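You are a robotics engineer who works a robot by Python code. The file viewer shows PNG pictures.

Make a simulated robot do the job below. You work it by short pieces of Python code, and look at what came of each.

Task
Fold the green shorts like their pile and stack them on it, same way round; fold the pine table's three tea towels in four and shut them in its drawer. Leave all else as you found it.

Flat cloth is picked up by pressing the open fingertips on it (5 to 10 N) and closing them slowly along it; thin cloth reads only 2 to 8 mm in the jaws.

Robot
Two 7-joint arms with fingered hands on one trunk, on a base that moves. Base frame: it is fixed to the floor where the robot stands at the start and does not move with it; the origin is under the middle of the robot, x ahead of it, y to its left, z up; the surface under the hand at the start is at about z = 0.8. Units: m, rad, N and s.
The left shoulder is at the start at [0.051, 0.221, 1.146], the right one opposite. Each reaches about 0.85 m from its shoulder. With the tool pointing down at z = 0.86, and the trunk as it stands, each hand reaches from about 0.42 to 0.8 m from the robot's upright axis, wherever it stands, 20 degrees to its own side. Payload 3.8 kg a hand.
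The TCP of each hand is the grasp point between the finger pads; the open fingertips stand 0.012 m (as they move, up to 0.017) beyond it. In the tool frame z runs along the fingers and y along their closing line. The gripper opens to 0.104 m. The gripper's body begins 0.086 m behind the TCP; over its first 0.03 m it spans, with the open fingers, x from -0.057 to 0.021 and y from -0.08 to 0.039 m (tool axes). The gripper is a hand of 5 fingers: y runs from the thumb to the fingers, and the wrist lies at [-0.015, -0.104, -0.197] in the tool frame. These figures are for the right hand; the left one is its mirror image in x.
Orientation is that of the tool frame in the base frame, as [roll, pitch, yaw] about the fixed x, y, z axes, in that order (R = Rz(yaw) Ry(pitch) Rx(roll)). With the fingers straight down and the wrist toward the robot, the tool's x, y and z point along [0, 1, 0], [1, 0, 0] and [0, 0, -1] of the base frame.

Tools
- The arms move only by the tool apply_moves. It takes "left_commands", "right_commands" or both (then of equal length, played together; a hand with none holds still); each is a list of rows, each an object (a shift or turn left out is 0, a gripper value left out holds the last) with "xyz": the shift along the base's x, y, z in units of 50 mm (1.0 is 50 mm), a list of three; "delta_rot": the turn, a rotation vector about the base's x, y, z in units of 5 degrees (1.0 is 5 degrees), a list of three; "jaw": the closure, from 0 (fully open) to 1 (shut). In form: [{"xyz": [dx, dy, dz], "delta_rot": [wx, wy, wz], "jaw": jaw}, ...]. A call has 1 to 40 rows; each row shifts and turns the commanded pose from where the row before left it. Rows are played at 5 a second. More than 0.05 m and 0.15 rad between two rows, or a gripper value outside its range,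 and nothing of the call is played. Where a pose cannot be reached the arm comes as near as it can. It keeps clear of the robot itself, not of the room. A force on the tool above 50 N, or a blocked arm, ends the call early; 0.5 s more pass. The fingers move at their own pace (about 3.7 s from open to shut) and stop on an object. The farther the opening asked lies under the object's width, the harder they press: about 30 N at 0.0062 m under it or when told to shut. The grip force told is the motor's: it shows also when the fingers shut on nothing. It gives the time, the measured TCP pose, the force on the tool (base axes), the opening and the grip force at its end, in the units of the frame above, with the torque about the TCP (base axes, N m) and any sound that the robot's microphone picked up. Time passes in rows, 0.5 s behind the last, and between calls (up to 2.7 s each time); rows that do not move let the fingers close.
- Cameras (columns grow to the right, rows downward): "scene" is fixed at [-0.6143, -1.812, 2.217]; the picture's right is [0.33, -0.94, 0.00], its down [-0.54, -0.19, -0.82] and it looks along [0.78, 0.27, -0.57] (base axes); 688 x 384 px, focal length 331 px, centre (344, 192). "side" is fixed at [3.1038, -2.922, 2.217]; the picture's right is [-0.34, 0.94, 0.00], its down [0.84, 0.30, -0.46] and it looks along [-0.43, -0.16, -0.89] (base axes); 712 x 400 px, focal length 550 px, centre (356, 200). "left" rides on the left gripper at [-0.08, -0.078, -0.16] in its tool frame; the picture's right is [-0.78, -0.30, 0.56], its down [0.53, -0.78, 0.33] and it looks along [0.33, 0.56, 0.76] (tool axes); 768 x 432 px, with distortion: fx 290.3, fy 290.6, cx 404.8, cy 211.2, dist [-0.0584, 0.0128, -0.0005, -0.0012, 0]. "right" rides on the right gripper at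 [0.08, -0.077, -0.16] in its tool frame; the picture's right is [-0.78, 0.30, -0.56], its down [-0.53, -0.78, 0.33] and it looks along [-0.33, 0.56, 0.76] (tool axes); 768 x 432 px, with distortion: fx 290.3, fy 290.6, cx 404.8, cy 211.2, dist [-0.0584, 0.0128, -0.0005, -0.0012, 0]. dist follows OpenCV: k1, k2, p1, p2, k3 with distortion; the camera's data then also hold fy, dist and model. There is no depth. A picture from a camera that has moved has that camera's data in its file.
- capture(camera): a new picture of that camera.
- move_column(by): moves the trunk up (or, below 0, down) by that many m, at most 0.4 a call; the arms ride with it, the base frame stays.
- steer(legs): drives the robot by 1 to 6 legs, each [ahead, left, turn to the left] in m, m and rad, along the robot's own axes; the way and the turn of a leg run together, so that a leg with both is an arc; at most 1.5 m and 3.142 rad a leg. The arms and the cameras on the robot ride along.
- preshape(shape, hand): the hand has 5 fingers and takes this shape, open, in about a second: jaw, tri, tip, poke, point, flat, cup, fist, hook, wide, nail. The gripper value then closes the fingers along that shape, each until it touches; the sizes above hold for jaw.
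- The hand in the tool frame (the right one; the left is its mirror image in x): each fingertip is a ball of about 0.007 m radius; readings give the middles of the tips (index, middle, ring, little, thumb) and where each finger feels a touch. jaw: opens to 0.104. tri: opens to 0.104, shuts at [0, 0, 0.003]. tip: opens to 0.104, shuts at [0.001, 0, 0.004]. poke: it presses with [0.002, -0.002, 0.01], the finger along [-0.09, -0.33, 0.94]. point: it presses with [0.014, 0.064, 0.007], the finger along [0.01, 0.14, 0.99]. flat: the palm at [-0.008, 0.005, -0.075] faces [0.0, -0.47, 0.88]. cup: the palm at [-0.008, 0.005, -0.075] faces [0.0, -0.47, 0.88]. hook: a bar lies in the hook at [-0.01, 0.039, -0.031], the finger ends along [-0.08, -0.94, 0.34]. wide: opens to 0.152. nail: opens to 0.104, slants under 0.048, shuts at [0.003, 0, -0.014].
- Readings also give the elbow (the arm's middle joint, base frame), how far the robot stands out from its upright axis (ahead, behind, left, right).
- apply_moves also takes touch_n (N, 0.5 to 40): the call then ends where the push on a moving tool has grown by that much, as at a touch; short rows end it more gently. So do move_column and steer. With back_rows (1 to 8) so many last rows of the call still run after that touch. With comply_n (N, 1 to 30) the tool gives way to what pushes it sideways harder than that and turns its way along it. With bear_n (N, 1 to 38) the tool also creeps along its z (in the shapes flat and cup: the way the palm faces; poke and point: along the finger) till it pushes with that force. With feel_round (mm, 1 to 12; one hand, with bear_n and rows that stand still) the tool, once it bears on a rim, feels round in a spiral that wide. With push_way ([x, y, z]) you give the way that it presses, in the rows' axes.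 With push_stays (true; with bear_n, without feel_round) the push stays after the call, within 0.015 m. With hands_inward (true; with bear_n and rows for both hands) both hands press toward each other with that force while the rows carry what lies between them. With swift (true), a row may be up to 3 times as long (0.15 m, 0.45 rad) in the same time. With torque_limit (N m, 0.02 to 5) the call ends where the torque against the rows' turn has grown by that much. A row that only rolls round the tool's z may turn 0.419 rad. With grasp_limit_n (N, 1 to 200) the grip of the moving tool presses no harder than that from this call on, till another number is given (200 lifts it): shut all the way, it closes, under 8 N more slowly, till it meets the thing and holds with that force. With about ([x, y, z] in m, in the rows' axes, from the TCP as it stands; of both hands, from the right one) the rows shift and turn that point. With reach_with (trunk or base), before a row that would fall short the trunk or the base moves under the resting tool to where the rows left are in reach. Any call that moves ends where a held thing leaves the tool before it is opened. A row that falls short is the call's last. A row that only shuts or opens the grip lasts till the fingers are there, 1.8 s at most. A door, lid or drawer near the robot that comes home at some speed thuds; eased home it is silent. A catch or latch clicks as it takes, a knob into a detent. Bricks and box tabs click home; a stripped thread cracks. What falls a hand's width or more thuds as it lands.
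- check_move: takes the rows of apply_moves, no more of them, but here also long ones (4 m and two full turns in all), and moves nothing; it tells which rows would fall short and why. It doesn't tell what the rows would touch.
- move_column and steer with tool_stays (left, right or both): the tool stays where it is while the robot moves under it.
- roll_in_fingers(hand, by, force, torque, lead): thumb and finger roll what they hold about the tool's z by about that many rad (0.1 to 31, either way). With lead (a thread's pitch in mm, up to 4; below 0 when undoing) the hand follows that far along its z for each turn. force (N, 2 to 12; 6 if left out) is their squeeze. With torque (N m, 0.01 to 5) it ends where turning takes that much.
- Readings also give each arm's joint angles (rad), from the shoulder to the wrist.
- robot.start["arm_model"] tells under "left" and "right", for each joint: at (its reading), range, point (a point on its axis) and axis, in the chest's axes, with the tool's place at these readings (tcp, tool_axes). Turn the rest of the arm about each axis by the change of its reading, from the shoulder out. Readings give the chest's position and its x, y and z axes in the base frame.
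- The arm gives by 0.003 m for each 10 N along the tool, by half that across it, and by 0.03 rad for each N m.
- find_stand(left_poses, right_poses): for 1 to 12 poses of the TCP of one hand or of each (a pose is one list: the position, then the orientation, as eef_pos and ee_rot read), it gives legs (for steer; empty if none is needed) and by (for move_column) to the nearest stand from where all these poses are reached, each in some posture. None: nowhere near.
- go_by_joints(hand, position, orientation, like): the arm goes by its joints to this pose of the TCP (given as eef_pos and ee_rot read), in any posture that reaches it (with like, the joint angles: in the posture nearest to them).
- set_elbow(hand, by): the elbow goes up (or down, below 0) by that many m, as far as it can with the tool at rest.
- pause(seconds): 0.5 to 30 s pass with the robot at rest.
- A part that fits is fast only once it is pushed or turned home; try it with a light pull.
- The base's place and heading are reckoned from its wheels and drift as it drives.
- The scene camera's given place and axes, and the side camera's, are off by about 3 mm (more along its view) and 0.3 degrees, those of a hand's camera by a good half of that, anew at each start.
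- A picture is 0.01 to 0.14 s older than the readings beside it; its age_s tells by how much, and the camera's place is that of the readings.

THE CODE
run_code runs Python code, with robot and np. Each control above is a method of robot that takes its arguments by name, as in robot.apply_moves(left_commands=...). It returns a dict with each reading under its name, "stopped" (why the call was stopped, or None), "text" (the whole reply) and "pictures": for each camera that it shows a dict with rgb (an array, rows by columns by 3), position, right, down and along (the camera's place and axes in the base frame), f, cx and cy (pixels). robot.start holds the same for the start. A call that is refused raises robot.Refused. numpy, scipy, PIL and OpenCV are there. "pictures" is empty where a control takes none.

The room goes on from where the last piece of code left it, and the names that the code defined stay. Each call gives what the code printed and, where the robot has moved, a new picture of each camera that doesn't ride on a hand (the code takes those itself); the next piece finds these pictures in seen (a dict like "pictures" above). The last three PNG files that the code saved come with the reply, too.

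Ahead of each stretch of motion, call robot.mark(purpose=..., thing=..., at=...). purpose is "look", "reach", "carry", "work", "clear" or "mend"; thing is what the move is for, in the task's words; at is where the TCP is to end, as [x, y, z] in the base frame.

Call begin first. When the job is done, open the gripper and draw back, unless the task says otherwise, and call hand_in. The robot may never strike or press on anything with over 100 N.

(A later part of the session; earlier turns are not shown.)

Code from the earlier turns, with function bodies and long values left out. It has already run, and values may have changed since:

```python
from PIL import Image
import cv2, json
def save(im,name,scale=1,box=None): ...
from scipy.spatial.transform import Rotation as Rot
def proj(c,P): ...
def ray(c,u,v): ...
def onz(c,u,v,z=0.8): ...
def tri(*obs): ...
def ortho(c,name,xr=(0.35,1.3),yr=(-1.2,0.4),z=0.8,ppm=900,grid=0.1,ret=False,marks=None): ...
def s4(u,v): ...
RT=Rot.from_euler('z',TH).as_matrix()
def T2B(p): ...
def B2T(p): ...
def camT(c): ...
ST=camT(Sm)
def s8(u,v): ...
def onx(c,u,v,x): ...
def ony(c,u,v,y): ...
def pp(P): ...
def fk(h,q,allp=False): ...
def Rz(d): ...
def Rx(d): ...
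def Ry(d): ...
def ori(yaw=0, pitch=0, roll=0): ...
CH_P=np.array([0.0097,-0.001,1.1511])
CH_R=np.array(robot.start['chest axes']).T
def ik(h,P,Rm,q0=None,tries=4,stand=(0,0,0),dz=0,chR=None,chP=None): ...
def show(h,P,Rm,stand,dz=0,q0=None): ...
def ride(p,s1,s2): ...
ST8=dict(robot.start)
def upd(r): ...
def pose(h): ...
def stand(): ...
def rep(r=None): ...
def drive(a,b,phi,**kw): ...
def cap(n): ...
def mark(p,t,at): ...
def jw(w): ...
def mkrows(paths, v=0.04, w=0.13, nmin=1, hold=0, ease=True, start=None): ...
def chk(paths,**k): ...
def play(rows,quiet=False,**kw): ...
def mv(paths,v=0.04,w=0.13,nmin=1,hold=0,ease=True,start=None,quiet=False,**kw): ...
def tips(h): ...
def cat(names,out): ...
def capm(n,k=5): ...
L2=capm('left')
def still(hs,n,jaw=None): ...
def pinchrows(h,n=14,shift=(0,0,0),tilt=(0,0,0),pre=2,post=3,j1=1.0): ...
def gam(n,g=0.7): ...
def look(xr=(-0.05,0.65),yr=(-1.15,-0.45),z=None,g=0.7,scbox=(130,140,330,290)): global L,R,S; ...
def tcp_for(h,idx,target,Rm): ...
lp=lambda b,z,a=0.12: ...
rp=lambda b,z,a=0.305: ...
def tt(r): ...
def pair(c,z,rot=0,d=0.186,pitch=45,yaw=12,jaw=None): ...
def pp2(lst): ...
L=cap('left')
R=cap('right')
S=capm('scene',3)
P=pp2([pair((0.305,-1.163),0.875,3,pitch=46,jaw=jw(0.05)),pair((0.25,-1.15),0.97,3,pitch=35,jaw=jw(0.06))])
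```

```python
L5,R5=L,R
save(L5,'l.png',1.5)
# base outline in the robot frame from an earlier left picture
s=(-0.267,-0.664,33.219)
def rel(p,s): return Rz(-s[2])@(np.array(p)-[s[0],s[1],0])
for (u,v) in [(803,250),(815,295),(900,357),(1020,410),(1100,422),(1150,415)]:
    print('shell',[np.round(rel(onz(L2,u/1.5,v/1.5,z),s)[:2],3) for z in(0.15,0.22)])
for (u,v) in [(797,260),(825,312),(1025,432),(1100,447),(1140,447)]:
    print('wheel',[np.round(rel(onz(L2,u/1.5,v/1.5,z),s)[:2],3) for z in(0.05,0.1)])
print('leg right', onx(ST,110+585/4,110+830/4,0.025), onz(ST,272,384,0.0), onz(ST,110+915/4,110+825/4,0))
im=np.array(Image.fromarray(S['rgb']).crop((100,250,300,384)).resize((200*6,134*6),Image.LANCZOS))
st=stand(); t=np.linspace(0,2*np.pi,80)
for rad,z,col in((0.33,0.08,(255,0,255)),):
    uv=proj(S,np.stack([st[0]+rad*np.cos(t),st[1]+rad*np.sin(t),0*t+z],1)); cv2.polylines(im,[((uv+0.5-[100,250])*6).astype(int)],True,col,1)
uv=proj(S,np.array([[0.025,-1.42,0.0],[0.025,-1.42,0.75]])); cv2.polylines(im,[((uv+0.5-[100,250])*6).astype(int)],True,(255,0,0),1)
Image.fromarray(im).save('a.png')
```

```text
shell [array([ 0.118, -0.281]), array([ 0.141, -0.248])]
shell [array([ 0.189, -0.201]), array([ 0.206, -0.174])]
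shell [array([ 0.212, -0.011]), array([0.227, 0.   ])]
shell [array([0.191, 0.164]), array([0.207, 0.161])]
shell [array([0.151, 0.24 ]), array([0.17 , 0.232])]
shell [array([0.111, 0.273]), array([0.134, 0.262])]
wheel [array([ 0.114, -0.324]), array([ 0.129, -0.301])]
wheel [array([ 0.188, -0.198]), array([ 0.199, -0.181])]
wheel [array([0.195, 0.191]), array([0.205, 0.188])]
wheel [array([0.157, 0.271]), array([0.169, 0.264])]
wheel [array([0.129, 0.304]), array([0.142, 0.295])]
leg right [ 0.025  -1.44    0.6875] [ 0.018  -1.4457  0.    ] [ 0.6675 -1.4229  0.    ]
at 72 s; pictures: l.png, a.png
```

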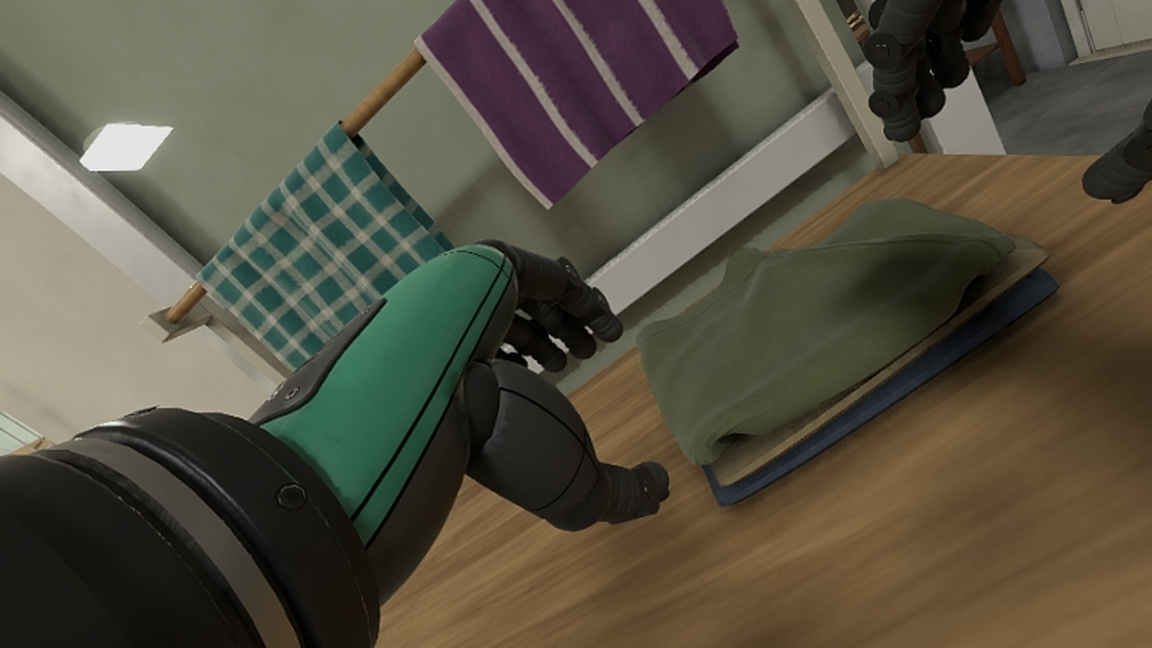

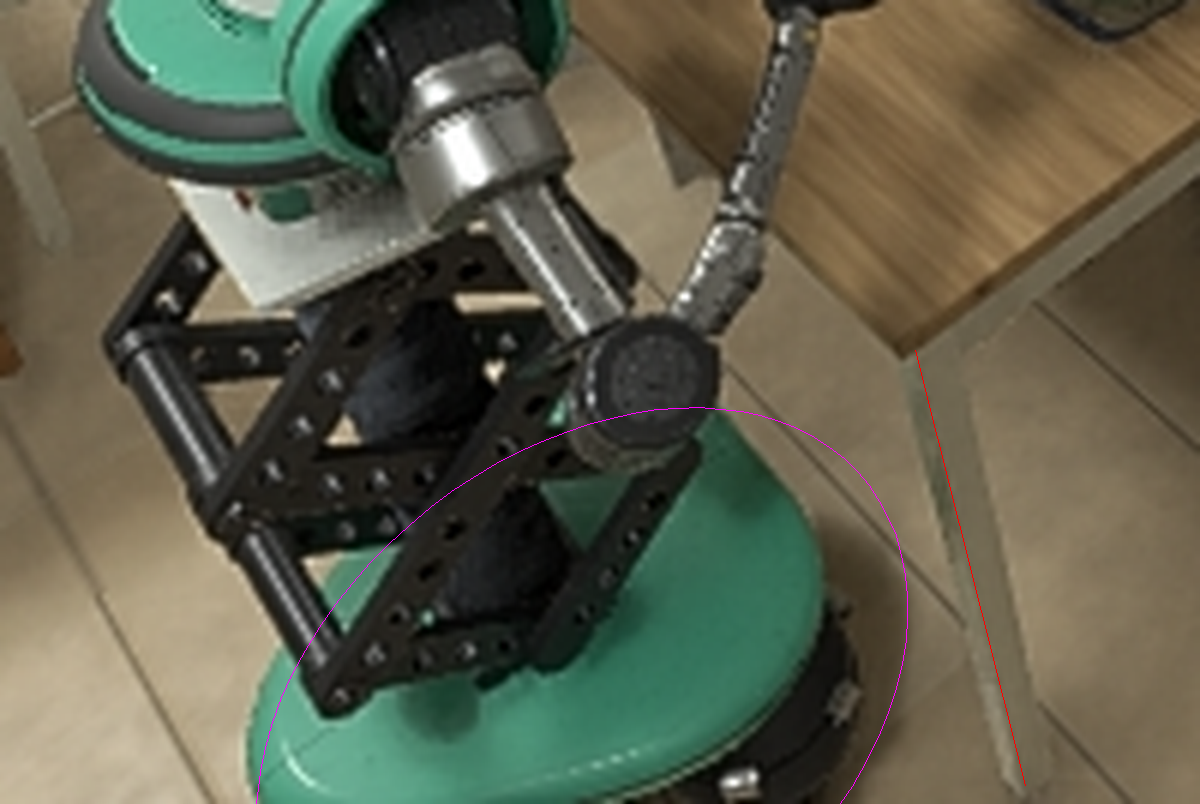

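```python
mark('reach','purple tea towel',[0.615,-1.28,1.265])
r=upd(robot.move_column(by=0.21)); rep(r); print(ST8['chest axes'],ST8['trunk travel left (down, up)'],ST8['stands out'])
def chest_rel():
    x,y,t=ST8['robot x, y, heading']; Rr=Rot.from_euler('z',t).as_matrix()
    return Rr.T@(np.array(ST8['chest position'])-[x,y,0]), Rr.T@np.array(ST8['chest axes']).T
print(chest_rel())
CH_P0,CH_R0=CH_P,CH_R
CH_P,CH_R=chest_rel()
L6,R6=capm('left',3),capm('right',3)
save(L6,'l.png',1.5);save(R6,'r.png',1.5)
for st in [(-0.195,-1.08,-4),(-0.18,-1.08,-4)]:
  for p in (30,38):
    print(st,p)
    show('left',[0.615,-1.06,1.265],ori(-6,p),st); show('right',[0.615,-1.285,1.265],ori(6,p),st)
```

```text
left p [ 0.2449 -1.0569  1.179 ] z [ 0.57 -0.09 -0.82] y [ 0.8  -0.13  0.58] F [-0.2 -0.4  0.3] w 0.0588 g 0.1 elb [-0.07 -0.76  1.11] q [ 0.44  0.23 -0.86  2.14 -0.39 -1.33  0.79]
right p [ 0.2548 -1.2428  1.1751] z [ 0.55  0.15 -0.82] y [0.79 0.22 0.57] F [ 0.1  0.2 -0.4] w 0.0602 g 0.1 elb [-0.21 -1.46  1.17] q [-0.    0.85 -0.08  2.28  0.51 -0.77  0.42]
t 75.6 stand [-0.235 -1.021 -1.674] chest [0.137, -0.5287, 1.364]
[[0.9074, -0.4202, -0.0021], [0.4202, 0.9074, 0.0001], [0.0018, -0.001, 1.0]] [-0.434, 0.022] [0.54, 0.37, 0.34, 0.52]
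(array([-0.0265,  0.0025,  1.364 ]), array([[ 1.    , -0.0013,  0.0021],
       [ 0.0013,  1.    , -0.0001],
       [-0.0021,  0.0001,  1.    ]]))
(-0.195, -1.08, -4) 30
l [ 0.62 -1.06  1.26] err 0.000 0.00 q [ 1.42 -0.07 -0.62  0.43  0.18 -0.66  0.47] elb [ 0.12 -0.92  1.34] wr [ 0.43 -1.03  1.38]
r [ 0.62 -1.28  1.26] err 0.002 0.01 q [ 1.5  -0.   -0.32  0.2   0.52 -0.52 -0.21] elb [ 0.1  -1.31  1.37] wr [ 0.43 -1.32  1.38]
(-0.195, -1.08, -4) 38
l [ 0.62 -1.06  1.26] err 0.000 0.00 q [ 1.25 -0.01 -0.61  0.69 -0.01 -0.63  0.61] elb [ 0.12 -0.9   1.3 ] wr [ 0.41 -1.02  1.36]
r [ 0.62 -1.28  1.26] err 0.000 0.00 q [ 1.29  0.12 -0.5   0.58  0.54 -0.49 -0.01] elb [ 0.09 -1.34  1.31] wr [ 0.41 -1.32  1.36]
(-0.18, -1.08, -4) 30
l [ 0.62 -1.06  1.26] err 0.000 0.00 q [ 1.31  0.01 -0.66  0.69  0.17 -0.78  0.52] elb [ 0.14 -0.89  1.31] wr [ 0.43 -1.03  1.38]
r [ 0.62 -1.28  1.26] err 0.000 0.00 q [ 1.33  0.11 -0.47  0.58  0.51 -0.68 -0.01] elb [ 0.11 -1.34  1.32] wr [ 0.43 -1.32  1.38]
(-0.18, -1.08, -4) 38
l [ 0.62 -1.06  1.26] err 0.000 0.00 q [ 1.15 -0.01 -0.49  0.85 -0.08 -0.7   0.54] elb [ 0.12 -0.89  1.27] wr [ 0.41 -1.02  1.36]
r [ 0.62 -1.28  1.26] err 0.000 0.00 q [ 1.2   0.18 -0.51  0.78  0.47 -0.56  0.09] elb [ 0.09 -1.36  1.28] wr [ 0.41 -1.32  1.36]
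at 76 s; pictures: scene, side, l.png, r.png
```

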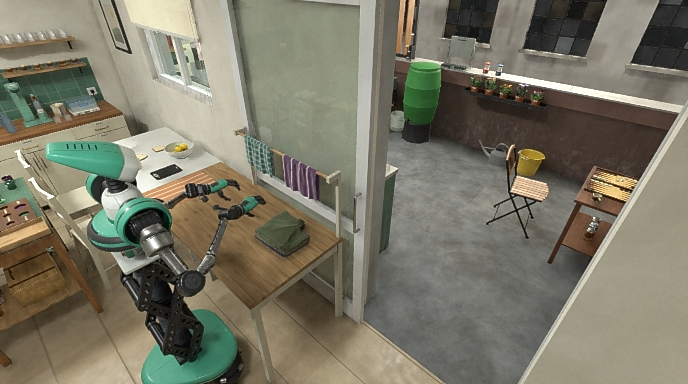

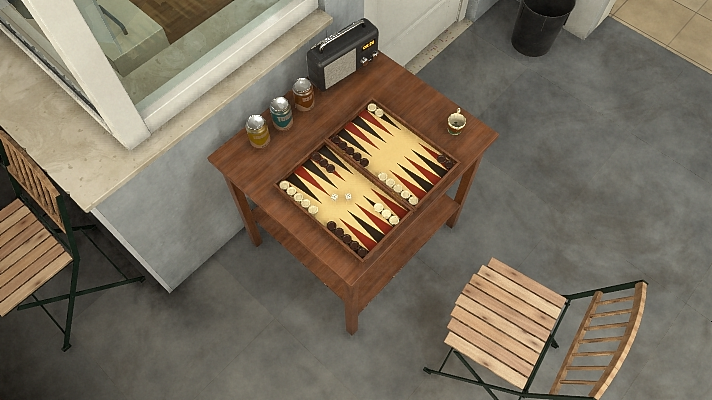

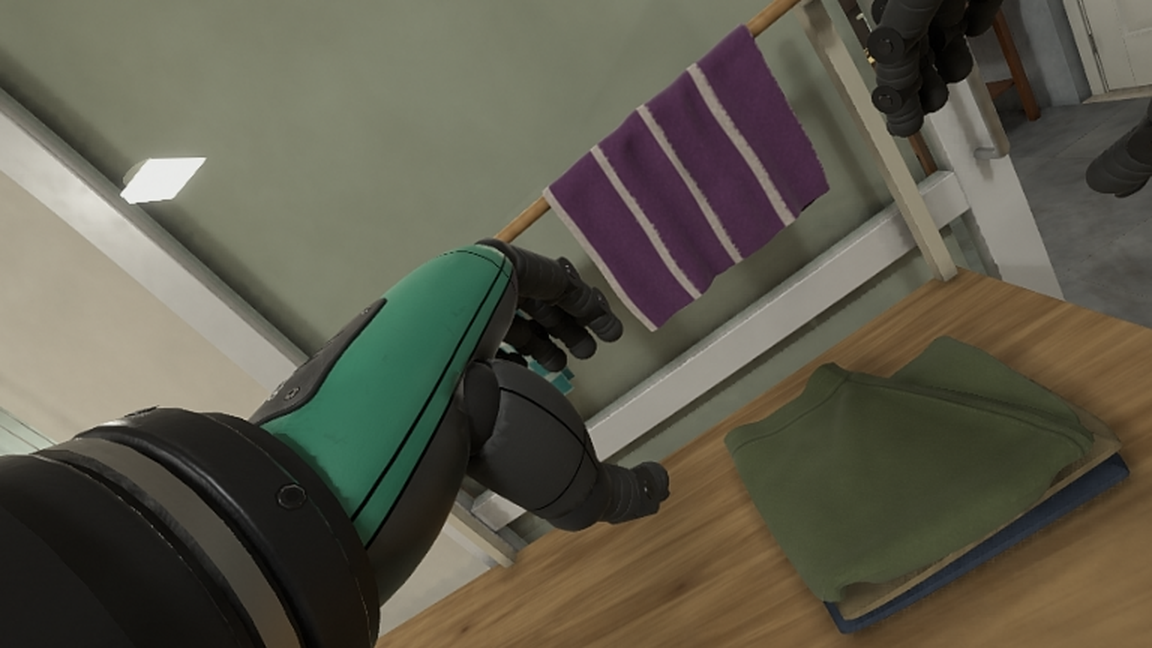

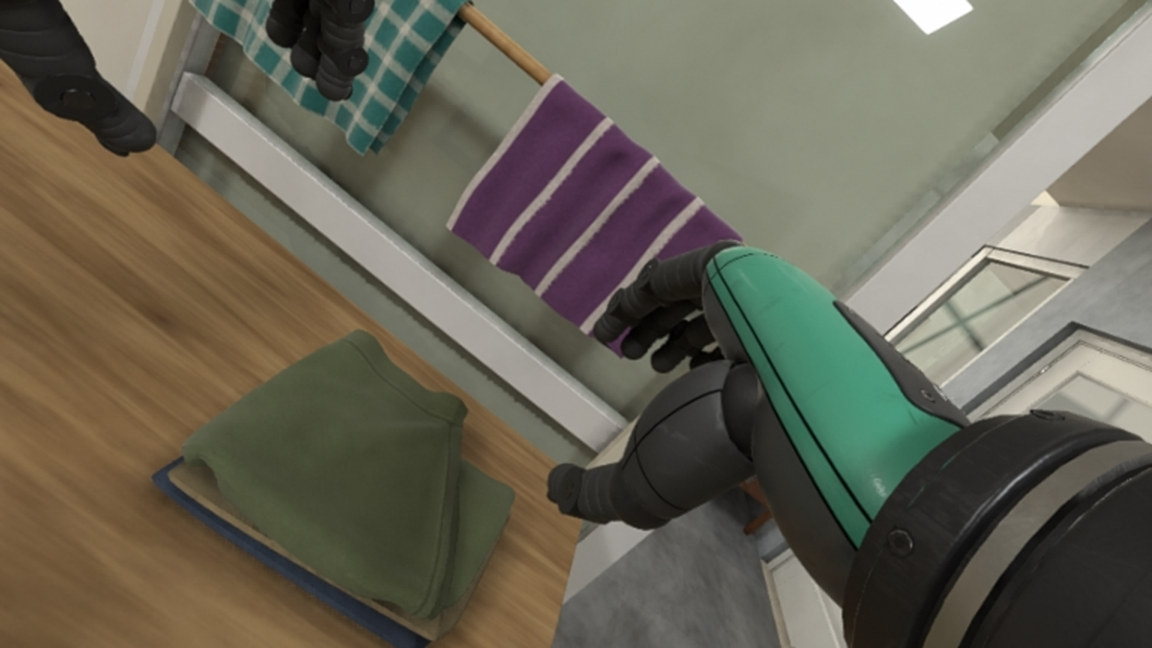

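```python
S=capm('scene',3); st=stand()
save(S,'a.png',6,(100,220,300,384))
for uv in [(199,296),(197,325)]:
    p=ony(S,*uv,st[1]-0.148); print(p-[st[0],st[1],0])
print(tri((L5,414/1.5,41/1.5),(L6,544/1.5,193/1.5),(R6,555/1.5,75/1.5)))
print(tri((R5,879/1.5,95/1.5),(L6,744/1.5,25/1.5)))
print('bl',tri((L5,548/1.5,208/1.5),(L6,654/1.5,331/1.5),(R6,447/1.5,228/1.5),(R5,544/1.5,87/1.5)))
print('br',tri((L5,738/1.5,38/1.5),(L6,829/1.5,189/1.5),(R5,733/1.5,237/1.5)))
```

```text
[ 0.1063 -0.148   0.7738]
[ 0.0448 -0.148   0.5854]
(array([ 0.6154, -1.0386,  1.2645]), [0.005184691490764205, 0.005011090737150461, 0.009523032819783698])
(array([ 0.5951, -1.318 ,  1.2598]), [0.004825106466590063, 0.004825106466590327])
bl (array([ 0.6025, -1.0345,  1.0424]), [0.006495906389109596, 0.005779398259138552, 0.00695937424482438, 0.004064863756808692])
br (array([ 0.5983, -1.3086,  1.0516]), [0.007837049050801835, 0.005823439265657229, 0.007672148318285051])
at 76 s; pictures: a.png
```

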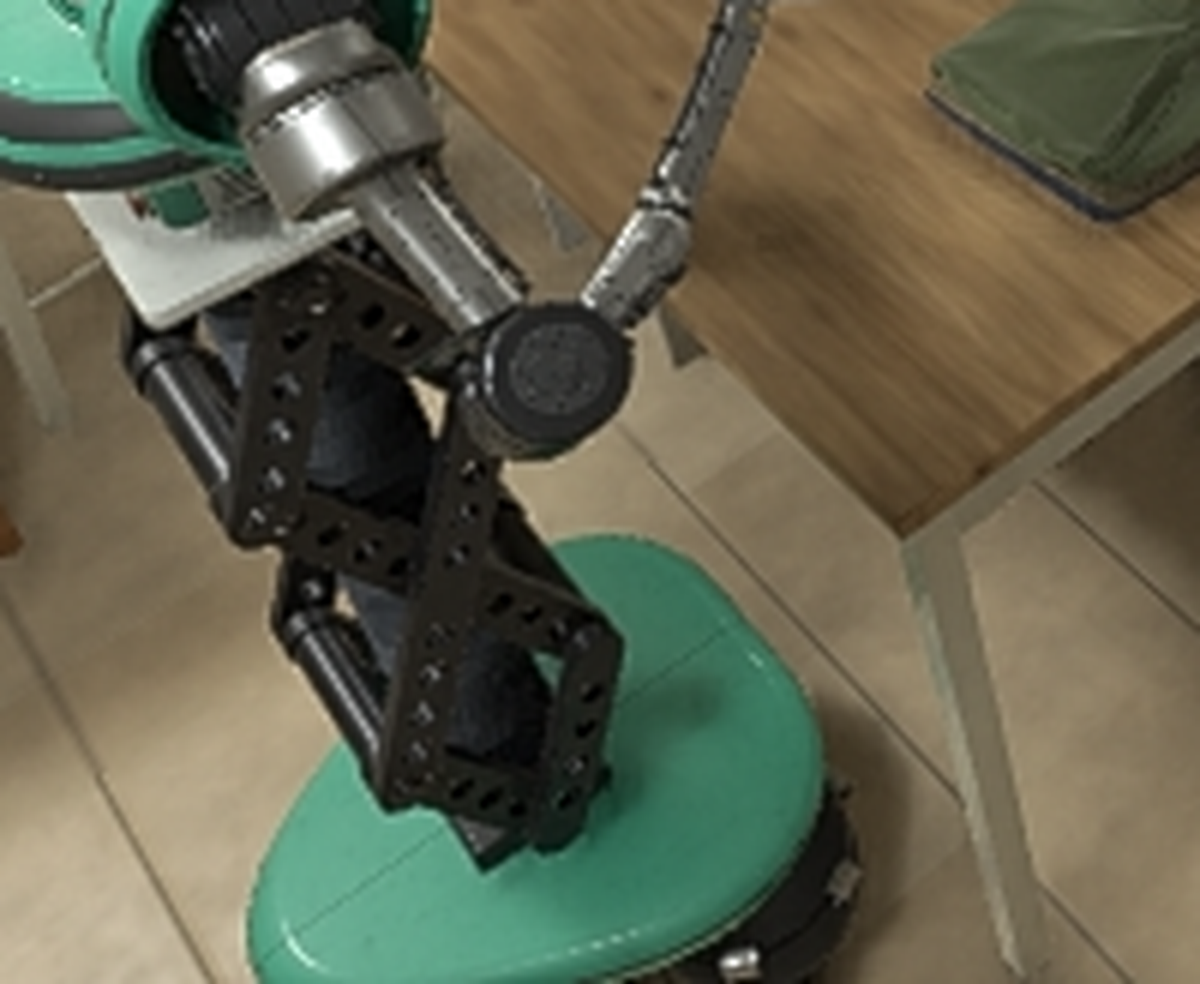

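```python
r=drive(-0.178,-1.072,-4)
pit=32
Rl,Rr=ori(-6,pit),ori(6,pit)
C_l=np.array([0.612,-1.072,1.258]);C_r=np.array([0.612,-1.282,1.258])
P={'left':[([0.45,-1.09,1.29],Rl,jw(0.05)),(C_l-Rl[:,2]*0.06,Rl,jw(0.05))],'right':[([0.45,-1.29,1.29],Rr,jw(0.05)),(C_r-Rr[:,2]*0.06,Rr,jw(0.05))]}
chk(P)
chk({'left':P['left']+[(C_l,Rl)],'right':P['right']+[(C_r,Rr)]})
```

```text
left p [ 0.3002 -1.1284  1.1798] z [ 0.56 -0.12 -0.82] y [ 0.8  -0.16  0.57] F [-0.4 -0.5  0.3] w 0.0588 g 0.0 elb [-0.01 -0.82  1.11] q [ 0.44  0.22 -0.86  2.14 -0.39 -1.34  0.79]
right p [ 0.3018 -1.3141  1.1763] z [ 0.56  0.12 -0.82] y [0.8  0.18 0.57] F [ 0.2 -0.4 -0.6] w 0.0602 g 0.2 elb [-0.17 -1.51  1.17] q [-0.    0.85 -0.08  2.28  0.51 -0.77  0.42]
t 77.4 stand [-0.177 -1.071 -4.195] chest [0.1698, -0.5969, 1.3638]
10 rows; every row is in reach
left fingertips at the last pose, as now bent (base frame): [[0.917, -0.929, 1.326], [0.925, -0.914, 1.326], [0.932, -0.899, 1.329], [0.935, -0.883, 1.34], [0.865, -0.893, 1.287]]
right fingertips at the last pose, as now bent (base frame): [[0.839, -1.11, 1.325], [0.834, -1.127, 1.325], [0.827, -1.143, 1.328], [0.819, -1.155, 1.34], [0.776, -1.098, 1.286]]
11 rows; every row is in reach
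left fingertips at the last pose, as now bent (base frame): [[0.945, -0.945, 1.275], [0.953, -0.93, 1.275], [0.96, -0.915, 1.279], [0.963, -0.899, 1.289], [0.892, -0.909, 1.236]]
right fingertips at the last pose, as now bent (base frame): [[0.87, -1.12, 1.274], [0.864, -1.137, 1.274], [0.857, -1.153, 1.278], [0.849, -1.165, 1.289], [0.806, -1.107, 1.236]]
at 77 s; pictures: scene, side
```

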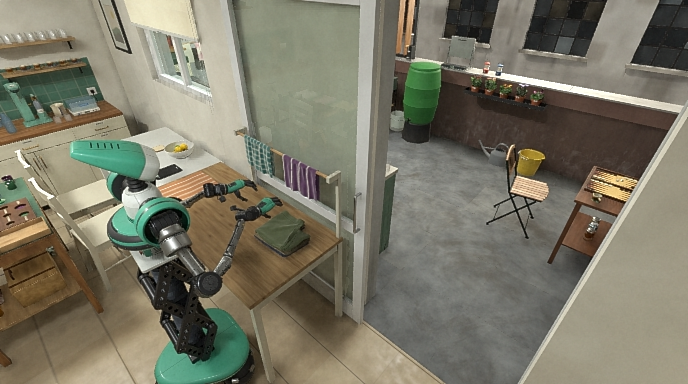

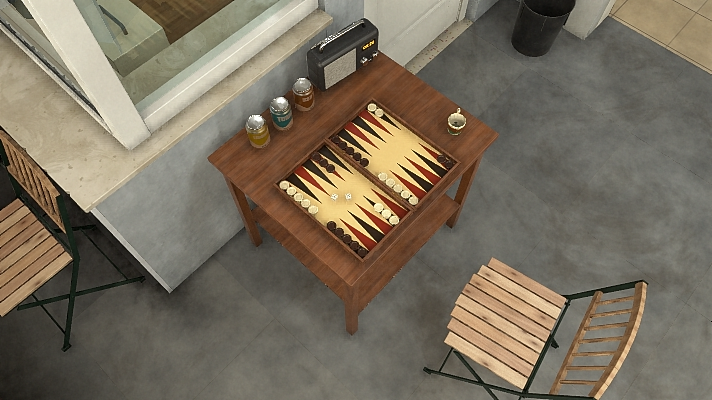

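```python
L7,R7=capm('left',3),capm('right',3)
r=mv(P)
L8,R8=capm('left',3),capm('right',3)
def drawrail(c,a,z,name,rad=0.009,scale=1.5):
    im=np.array(Image.fromarray(c['rgb']).resize((int(768*scale),int(432*scale)),Image.LANCZOS))
    bs=np.arange(-1.4,-0.5,0.02); uv=proj(c,np.stack([0*bs+a,bs,0*bs+z],1))
    for p,b in zip(uv,bs):
        if np.isfinite(p).all() and abs(p).max()<2000: cv2.circle(im,tuple(((p+0.5)*scale).astype(int).tolist()),2,(255,0,0) if abs(b*10-round(b*10))>0.01 else (0,255,255),-1)
    Image.fromarray(im).save(name)
drawrail(L8,0.612,1.258,'l.png');drawrail(R8,0.612,1.258,'r.png')
drawrail(L7,0.612,1.258,'a.png',scale=1);drawrail(R7,0.612,1.258,'b.png',scale=1);cat(['a.png','b.png'],'c.png')
drawrail(L8,0.612,1.258,'l.png');drawrail(R8,0.612,1.258,'r.png')
```

```text
left p [ 0.5805 -1.0677  1.3091] z [ 0.53 -0.06 -0.85] y [ 0.84 -0.09  0.53] F [-0.1 -0.5 -0.1] w 0.0503 g 0.1 elb [ 0.14 -0.86  1.3 ] q [ 1.28  0.1  -0.73  1.    0.17 -0.97  0.62]
right p [ 0.5802 -1.285   1.3089] z [ 0.53  0.05 -0.85] y [0.84 0.09 0.53] F [-0.   0.1 -0.7] w 0.0507 g 0.0 elb [ 0.09 -1.37  1.29] q [ 1.22  0.26 -0.52  0.99  0.51 -0.86  0.14]
t 80.1 stand [-0.178 -1.07  -4.195] chest [0.1701, -0.5966, 1.3637]
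left joints allow a turn about the tool's z of: [1.047, -0.873]|right joints allow a turn about the tool's z of: [1.222, -0.698]
at 80 s; pictures: scene, side, c.png, l.png, r.png
```

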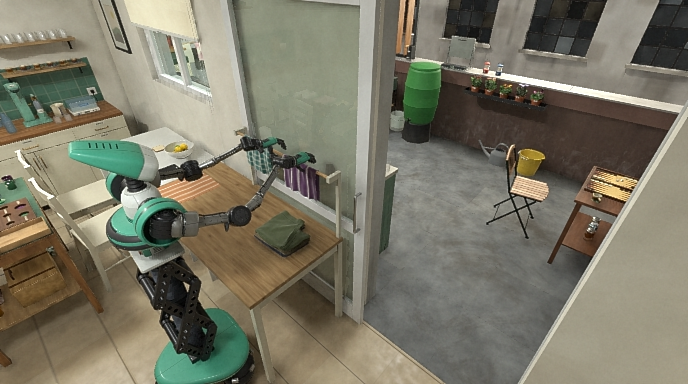

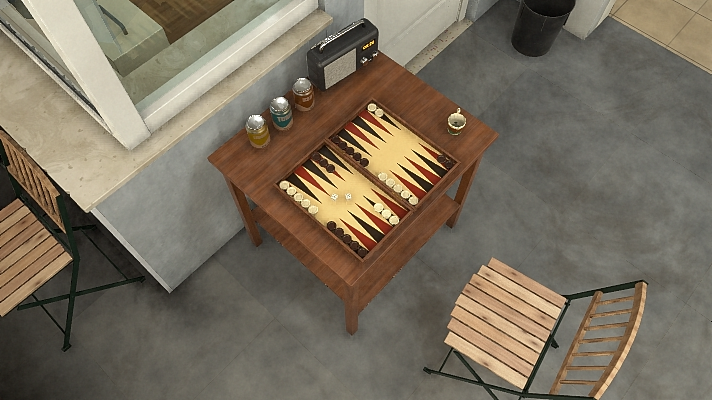

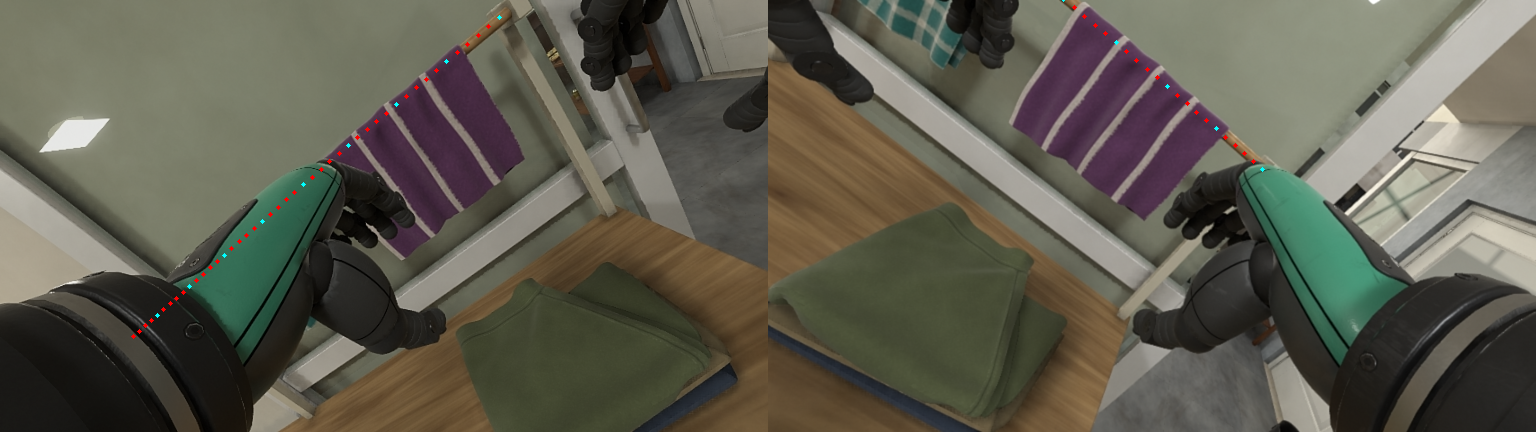

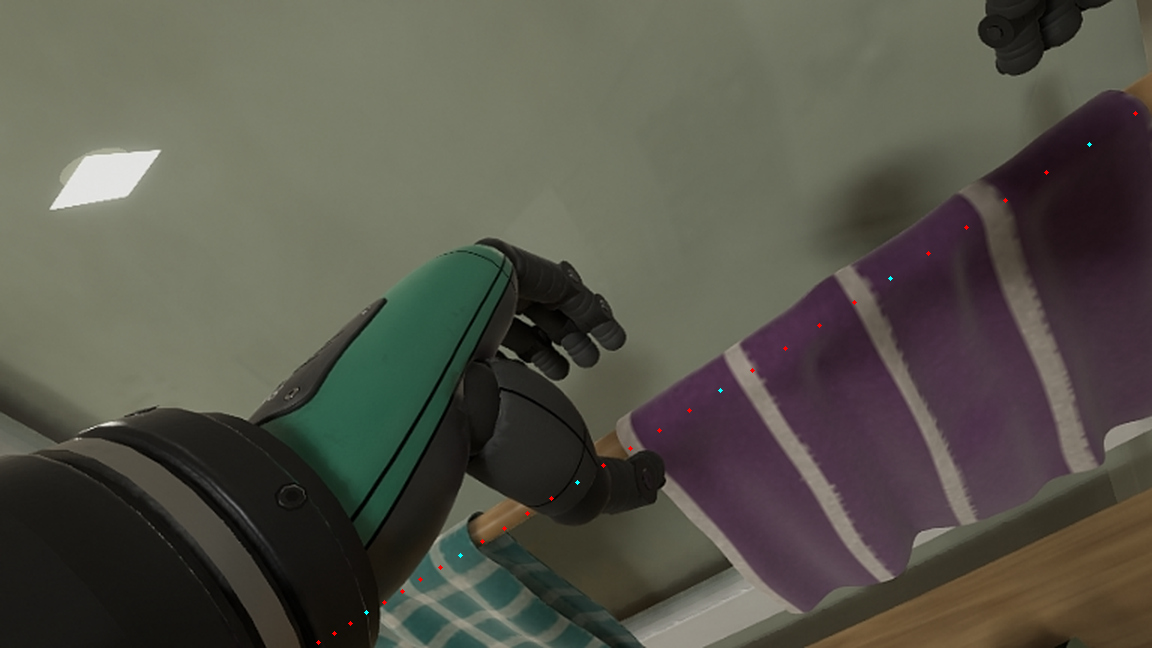

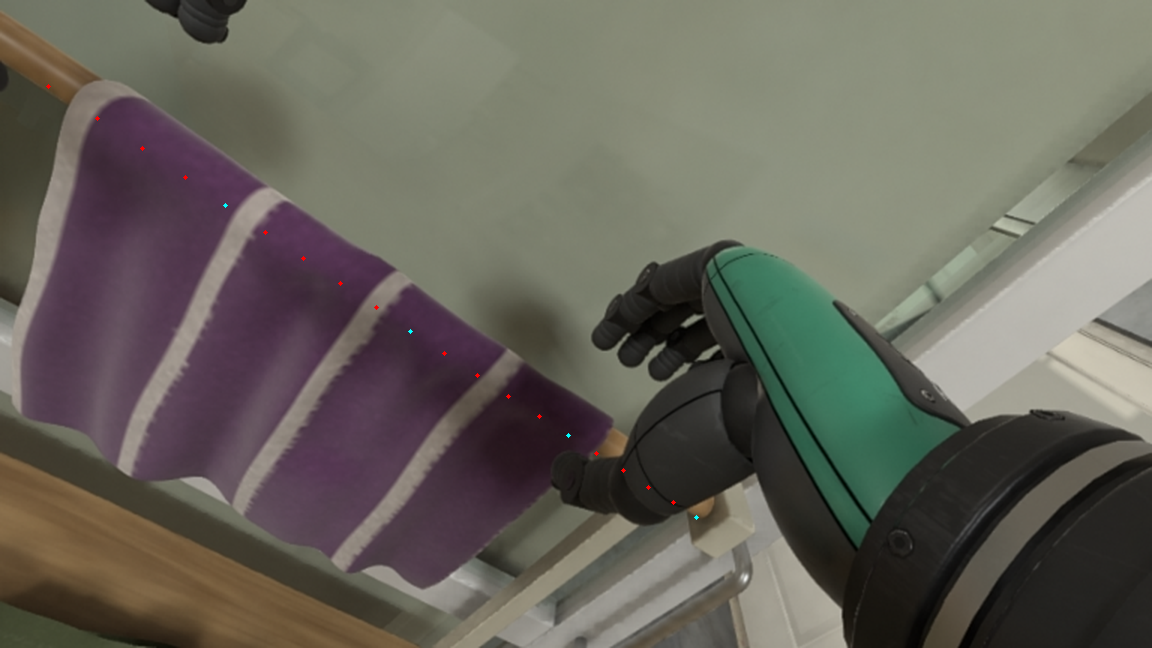

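```python
def railpts(c,a0=0.615,z0=1.262,bs=(-1.36,-1.0)):
    # scan across the rail for wood-coloured pixels, return centre rays
    out=[]
    for b in bs:
        cp=np.array(c['position']); d=np.array([a0-cp[0],0,z0-cp[2]]); d/=np.linalg.norm(d); n=np.array([-d[2],0,d[0]])
        s=np.linspace(-0.03,0.03,241); Pp=np.array([a0,b,z0])+np.outer(s,n)
        uv=proj(c,Pp).astype(np.float32)
        if not np.isfinite(uv).all(): continue
        px=cv2.remap(c['rgb'],uv[None,:,0],uv[None,:,1],cv2.INTER_LINEAR)[0].astype(float)
        q=(px[:,0]-px[:,2])/(px.sum(1)+10); q2=(px[:,0]-px[:,1])/(px.sum(1)+10)
        m=(q>0.12)&(q2>0.04)&(px[:,1]>px[:,2])
        if m.sum()<20: continue
        lo,hi=s[m].min(),s[m].max()
        out.append((b,cp[[0,2]],(np.array([a0,b,z0])+n*(lo+hi)/2)[[0,2]],hi-lo,m.sum()/4000))
    return out
def railfit(obs):
    A=np.zeros((2,2));bb=np.zeros(2)
    for b,o,p,w,_ in obs:
        d=(p-o)/np.linalg.norm(p-o); M=np.eye(2)-np.outer(d,d); A+=M;bb+=M@o
    return np.linalg.solve(A,bb)
for n,c in dict(L5=L5,L6=L6,L7=L7,L8=L8,R5=R5,R6=R6,R7=R7,R8=R8).items():
    for o in railpts(c,bs=(-1.38,-1.35,-1.33,-1.025,-1.01,-0.96,-0.93)): print(n,o[0],np.round(o[1],3),np.round(o[2],4),round(o[3],4),o[4])
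```

```text
L5 -1.025 [0.079 1.055] [0.6203 1.2484] 0.0168 0.017
L5 -1.01 [0.079 1.055] [0.6203 1.2484] 0.0168 0.017
L5 -0.96 [0.079 1.055] [0.6203 1.2484] 0.0168 0.017
L5 -0.93 [0.079 1.055] [0.6202 1.2485] 0.0165 0.01675
L6 -1.38 [0.078 1.264] [0.615  1.2504] 0.0118 0.012
L6 -1.35 [0.078 1.264] [0.615  1.2531] 0.0173 0.0175
L6 -1.025 [0.078 1.264] [0.615  1.2541] 0.0168 0.017
L6 -1.01 [0.078 1.264] [0.615  1.2543] 0.0165 0.01675
L7 -1.38 [0.132 1.266] [0.6149 1.2551] 0.0173 0.0175
L7 -1.35 [0.132 1.266] [0.6149 1.2551] 0.0173 0.0175
L8 -1.33 [0.422 1.403] [0.6164 1.2639] 0.0073 0.0075
L8 -1.025 [0.422 1.403] [0.6166 1.2642] 0.0125 0.01275
L8 -0.96 [0.422 1.403] [0.6135 1.26  ] 0.0115 0.01175
L8 -0.93 [0.422 1.403] [0.6158 1.2631] 0.0173 0.0175
R5 -1.38 [0.083 1.052] [0.6178 1.2549] 0.0162 0.0165
R5 -1.35 [0.083 1.052] [0.6177 1.2551] 0.0162 0.0165
R5 -1.33 [0.083 1.052] [0.6177 1.2551] 0.0162 0.0165
R6 -1.025 [0.084 1.261] [0.615  1.2627] 0.0105 0.01075
R6 -1.01 [0.084 1.261] [0.615 1.26 ] 0.0165 0.01675
R6 -0.96 [0.084 1.261] [0.615  1.2605] 0.0165 0.01675
R6 -0.93 [0.084 1.261] [0.615  1.2604] 0.0162 0.0165
R7 -1.38 [0.133 1.262] [0.615  1.2652] 0.0065 0.00675
R7 -1.35 [0.133 1.262] [0.615  1.2603] 0.016 0.01625
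R7 -1.33 [0.133 1.262] [0.615 1.26 ] 0.0155 0.01575
R7 -1.01 [0.133 1.262] [0.615  1.2585] 0.0115 0.01175
R8 -1.33 [0.422 1.402] [0.6177 1.2657] 0.0153 0.0155
R8 -1.025 [0.422 1.402] [0.6157 1.263 ] 0.017 0.01725
R8 -1.01 [0.422 1.402] [0.6157 1.263 ] 0.017 0.01725
at 80 s; pictures: none, as the robot has not moved
```

```python
Rl,Rr=ori(-5,30),ori(5,30)
C_l=np.array([0.619,-1.074,1.261]);C_r=np.array([0.620,-1.288,1.261])
P={'left':[(C_l+Rl[:,2]*0.001,Rl,jw(0.044))],'right':[(C_r+Rr[:,2]*0.001,Rr,jw(0.044))]}
chk(P,v=0.02)
r=mv(P,v=0.02,quiet=True)
r=play({h+'_commands':[{'jaw':j} for j in [0.66,0.74,0.82,0.9,1,1,1,1]] for h in('left','right')},grasp_limit_n=8)
tt(r)
L=capm('left',2);R=capm('right',2)
save(L,'l.png',3,(280,130,640,432));save(R,'r.png',3,(220,130,580,432));gam('l.png');gam('r.png')
```

```text
5 rows; every row is in reach
left fingertips at the last pose, as now bent (base frame): [[0.947, -0.948, 1.273], [0.955, -0.933, 1.273], [0.962, -0.918, 1.277], [0.966, -0.903, 1.288], [0.9, -0.916, 1.241]]
right fingertips at the last pose, as now bent (base frame): [[0.872, -1.13, 1.273], [0.866, -1.146, 1.273], [0.859, -1.161, 1.277], [0.85, -1.173, 1.287], [0.815, -1.117, 1.241]]
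left joints allow a turn about the tool's z of: [0.349, -0.175]|right joints allow a turn about the tool's z of: [0.698, 0.0]
left p [ 0.6201 -1.0737  1.2612] z [ 0.5  -0.04 -0.86] y [ 0.86 -0.08  0.5 ] F [ 2.7 -0.2  2.5] w 0.0204 g 7.9 elb [ 0.14 -0.9   1.33] q [ 1.4  -0.04 -0.82  0.54  0.22 -0.73  0.64]
right p [ 0.6215 -1.288   1.2606] z [ 0.5   0.04 -0.86] y [0.86 0.07 0.5 ] F [ 2.  -0.2  2.2] w 0.0214 g 8.2 elb [ 0.11 -1.33  1.33] q [ 1.36  0.12 -0.53  0.52  0.56 -0.63  0.  ]
t 84.9 stand [-0.178 -1.07  -4.195] chest [0.1704, -0.5968, 1.3642]
left joints allow a turn about the tool's z of: [0.349, -0.175]|right joints allow a turn about the tool's z of: [0.698, 0.0]
['left_torque: [0.03, -0.06, -0.02]', 'left_fingertips: [[-0.0066, 0.0184, 0.0038], [0.0108, 0.0171, 0.0041], [0.0273, 0.0145, 0.0007], [0.0427, 0.0143, -0.0123], [-0.0007, -0.0142, 0.0015]]', 'right_torque: [-0.07, 0.0, 0.07]', 'right_fingertips: [[0.0055, 0.0174, 0.0034], [-0.011, 0.0187, 0.0044], [-0.0282, 0.0169, 0.0004], [-0.0431, 0.014, -0.0122], [0.0006, -0.0159, 0.0027]]']
at 85 s; pictures: scene, side, l.png, r.png
```

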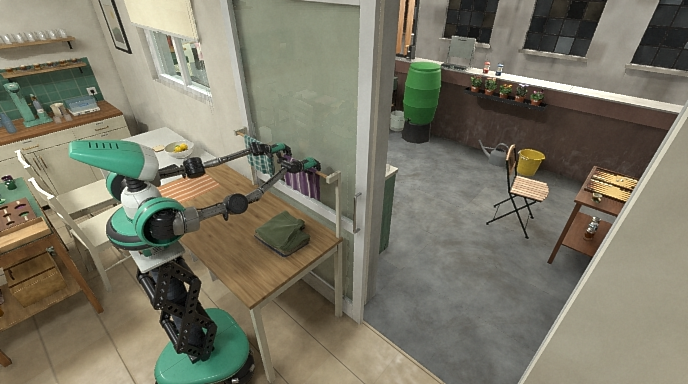

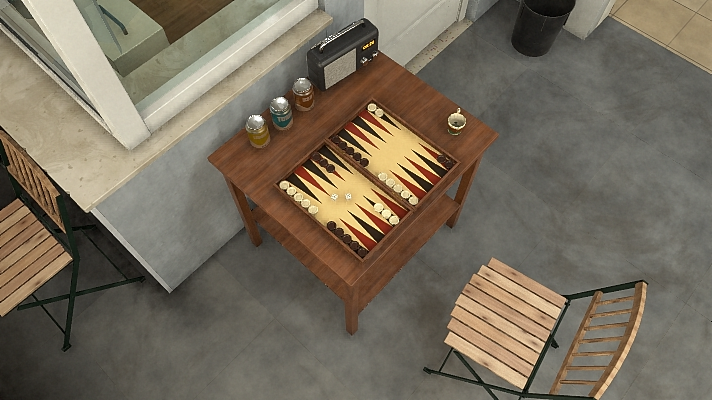

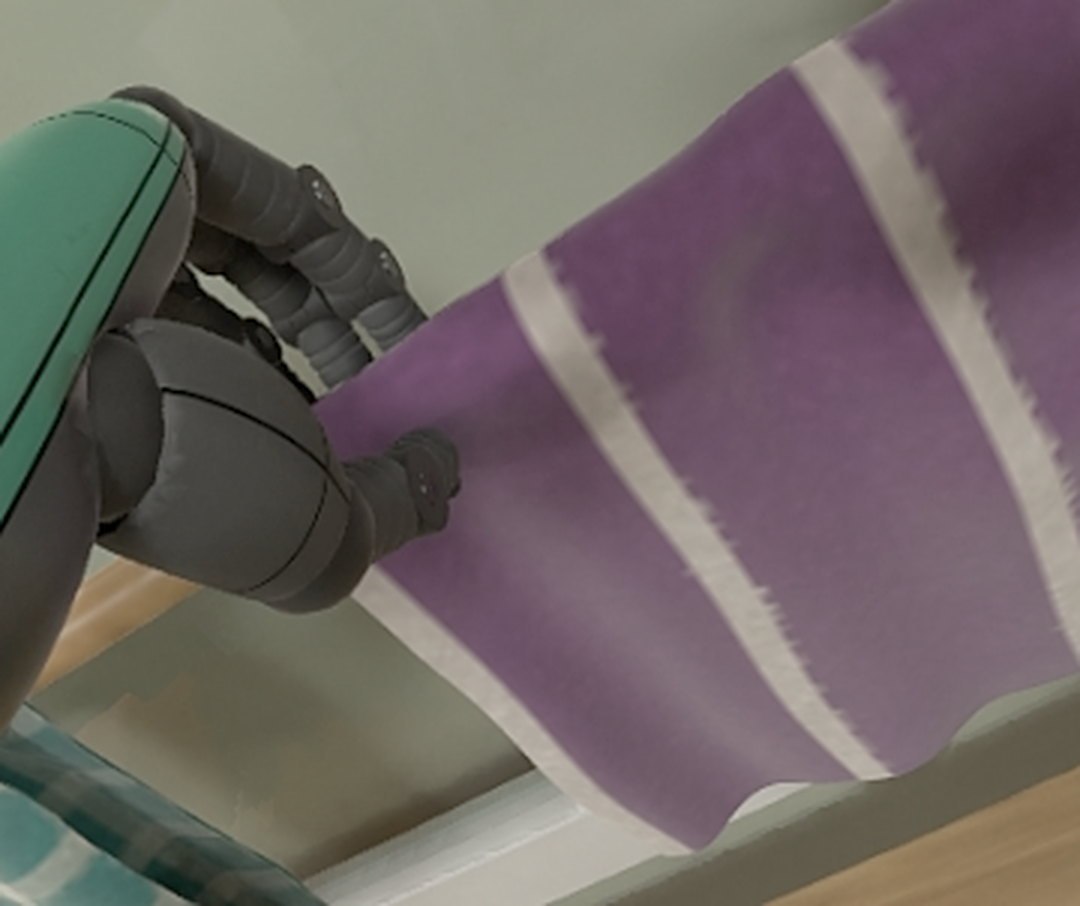

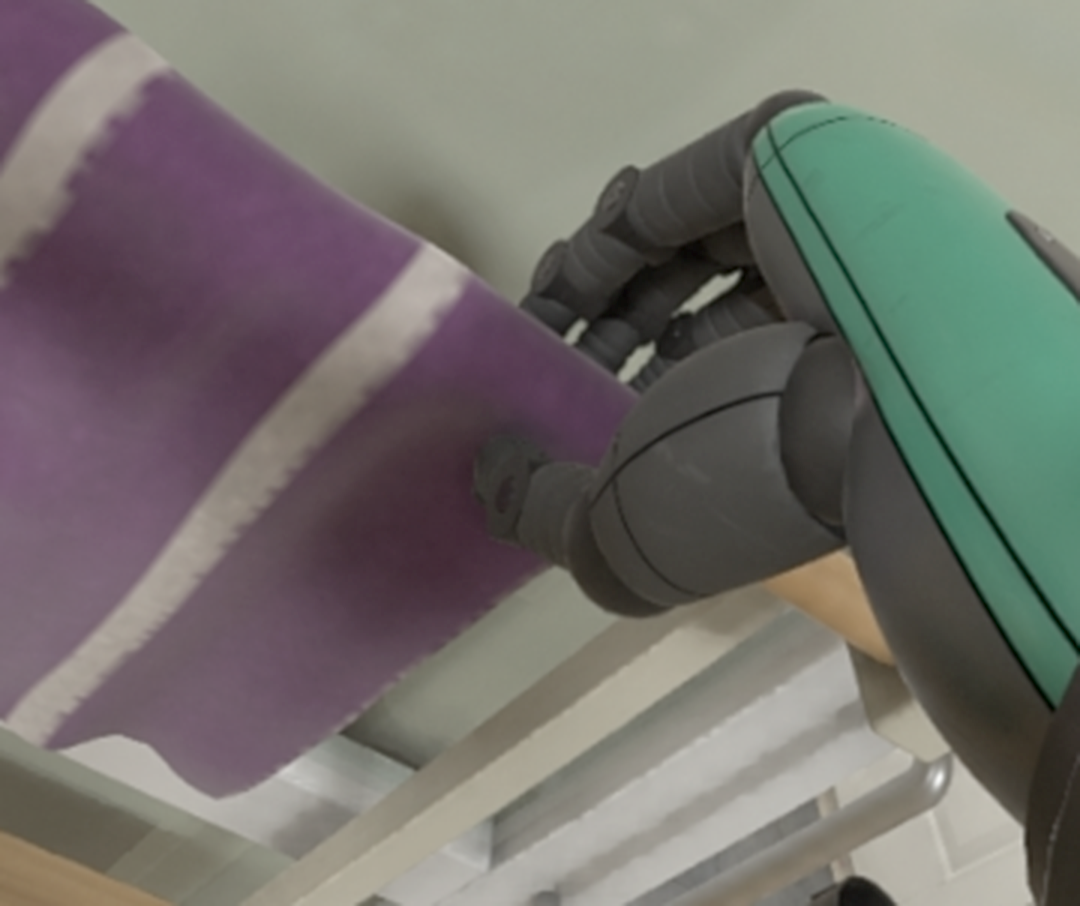

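```python
mark('carry','purple tea towel',[0.10,-1.2,0.83])
def offrail(d=0.028,n=18,dy=0.001):
    out={}
    for h in('left','right'):
        p,Rm=pose(h); st=RT@(-Rm[:,2]*d+Rm[:,1]*dy)/n/0.05
        out[h+'_commands']=[{'xyz':st.tolist(),'jaw':1.0}]*n+[{'jaw':1.0}]
    return out
r=play(offrail(),grasp_limit_n=12)
tt(r)
L=capm('left',2);R=capm('right',2)
save(L,'l.png',3,(280,130,640,432));save(R,'r.png',3,(220,130,580,432));gam('l.png');gam('r.png')
```

```text
left p [ 0.6077 -1.074   1.2854] z [ 0.5  -0.04 -0.87] y [ 0.86 -0.08  0.5 ] F [-0.1 -0.3 -0.3] w 0.0078 g 12.0 elb [ 0.14 -0.88  1.33] q [ 1.4   0.02 -0.88  0.7   0.27 -0.83  0.67]
right p [ 0.6081 -1.29    1.2847] z [ 0.5   0.04 -0.87] y [0.86 0.07 0.5 ] F [ 0.6  0.1 -0.4] w 0.0078 g 11.6 elb [ 0.1  -1.35  1.32] q [ 1.32  0.18 -0.53  0.7   0.53 -0.74  0.07]
t 89.2 stand [-0.178 -1.07  -4.195] chest [0.17, -0.5966, 1.3647]
left joints allow a turn about the tool's z of: [0.524, -0.524]|right joints allow a turn about the tool's z of: [0.873, -0.349]
['left_torque: [-0.01, -0.02, 0.04]', 'left_fingertips: [[-0.0071, 0.0104, 0.0019], [0.011, 0.0105, 0.0027], [0.0272, 0.0063, -0.0002], [0.0433, 0.0081, -0.0115], [-0.0002, -0.0053, 0.0004]]', 'right_torque: [0.0, 0.02, 0.0]', 'right_fingertips: [[0.006, 0.0114, 0.0035], [-0.0112, 0.0108, 0.003], [-0.0282, 0.0134, -0.0012], [-0.0434, 0.0078, -0.0123], [0.0008, -0.0033, -0.0002]]']
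at 90 s; pictures: scene, side, l.png, r.png
```

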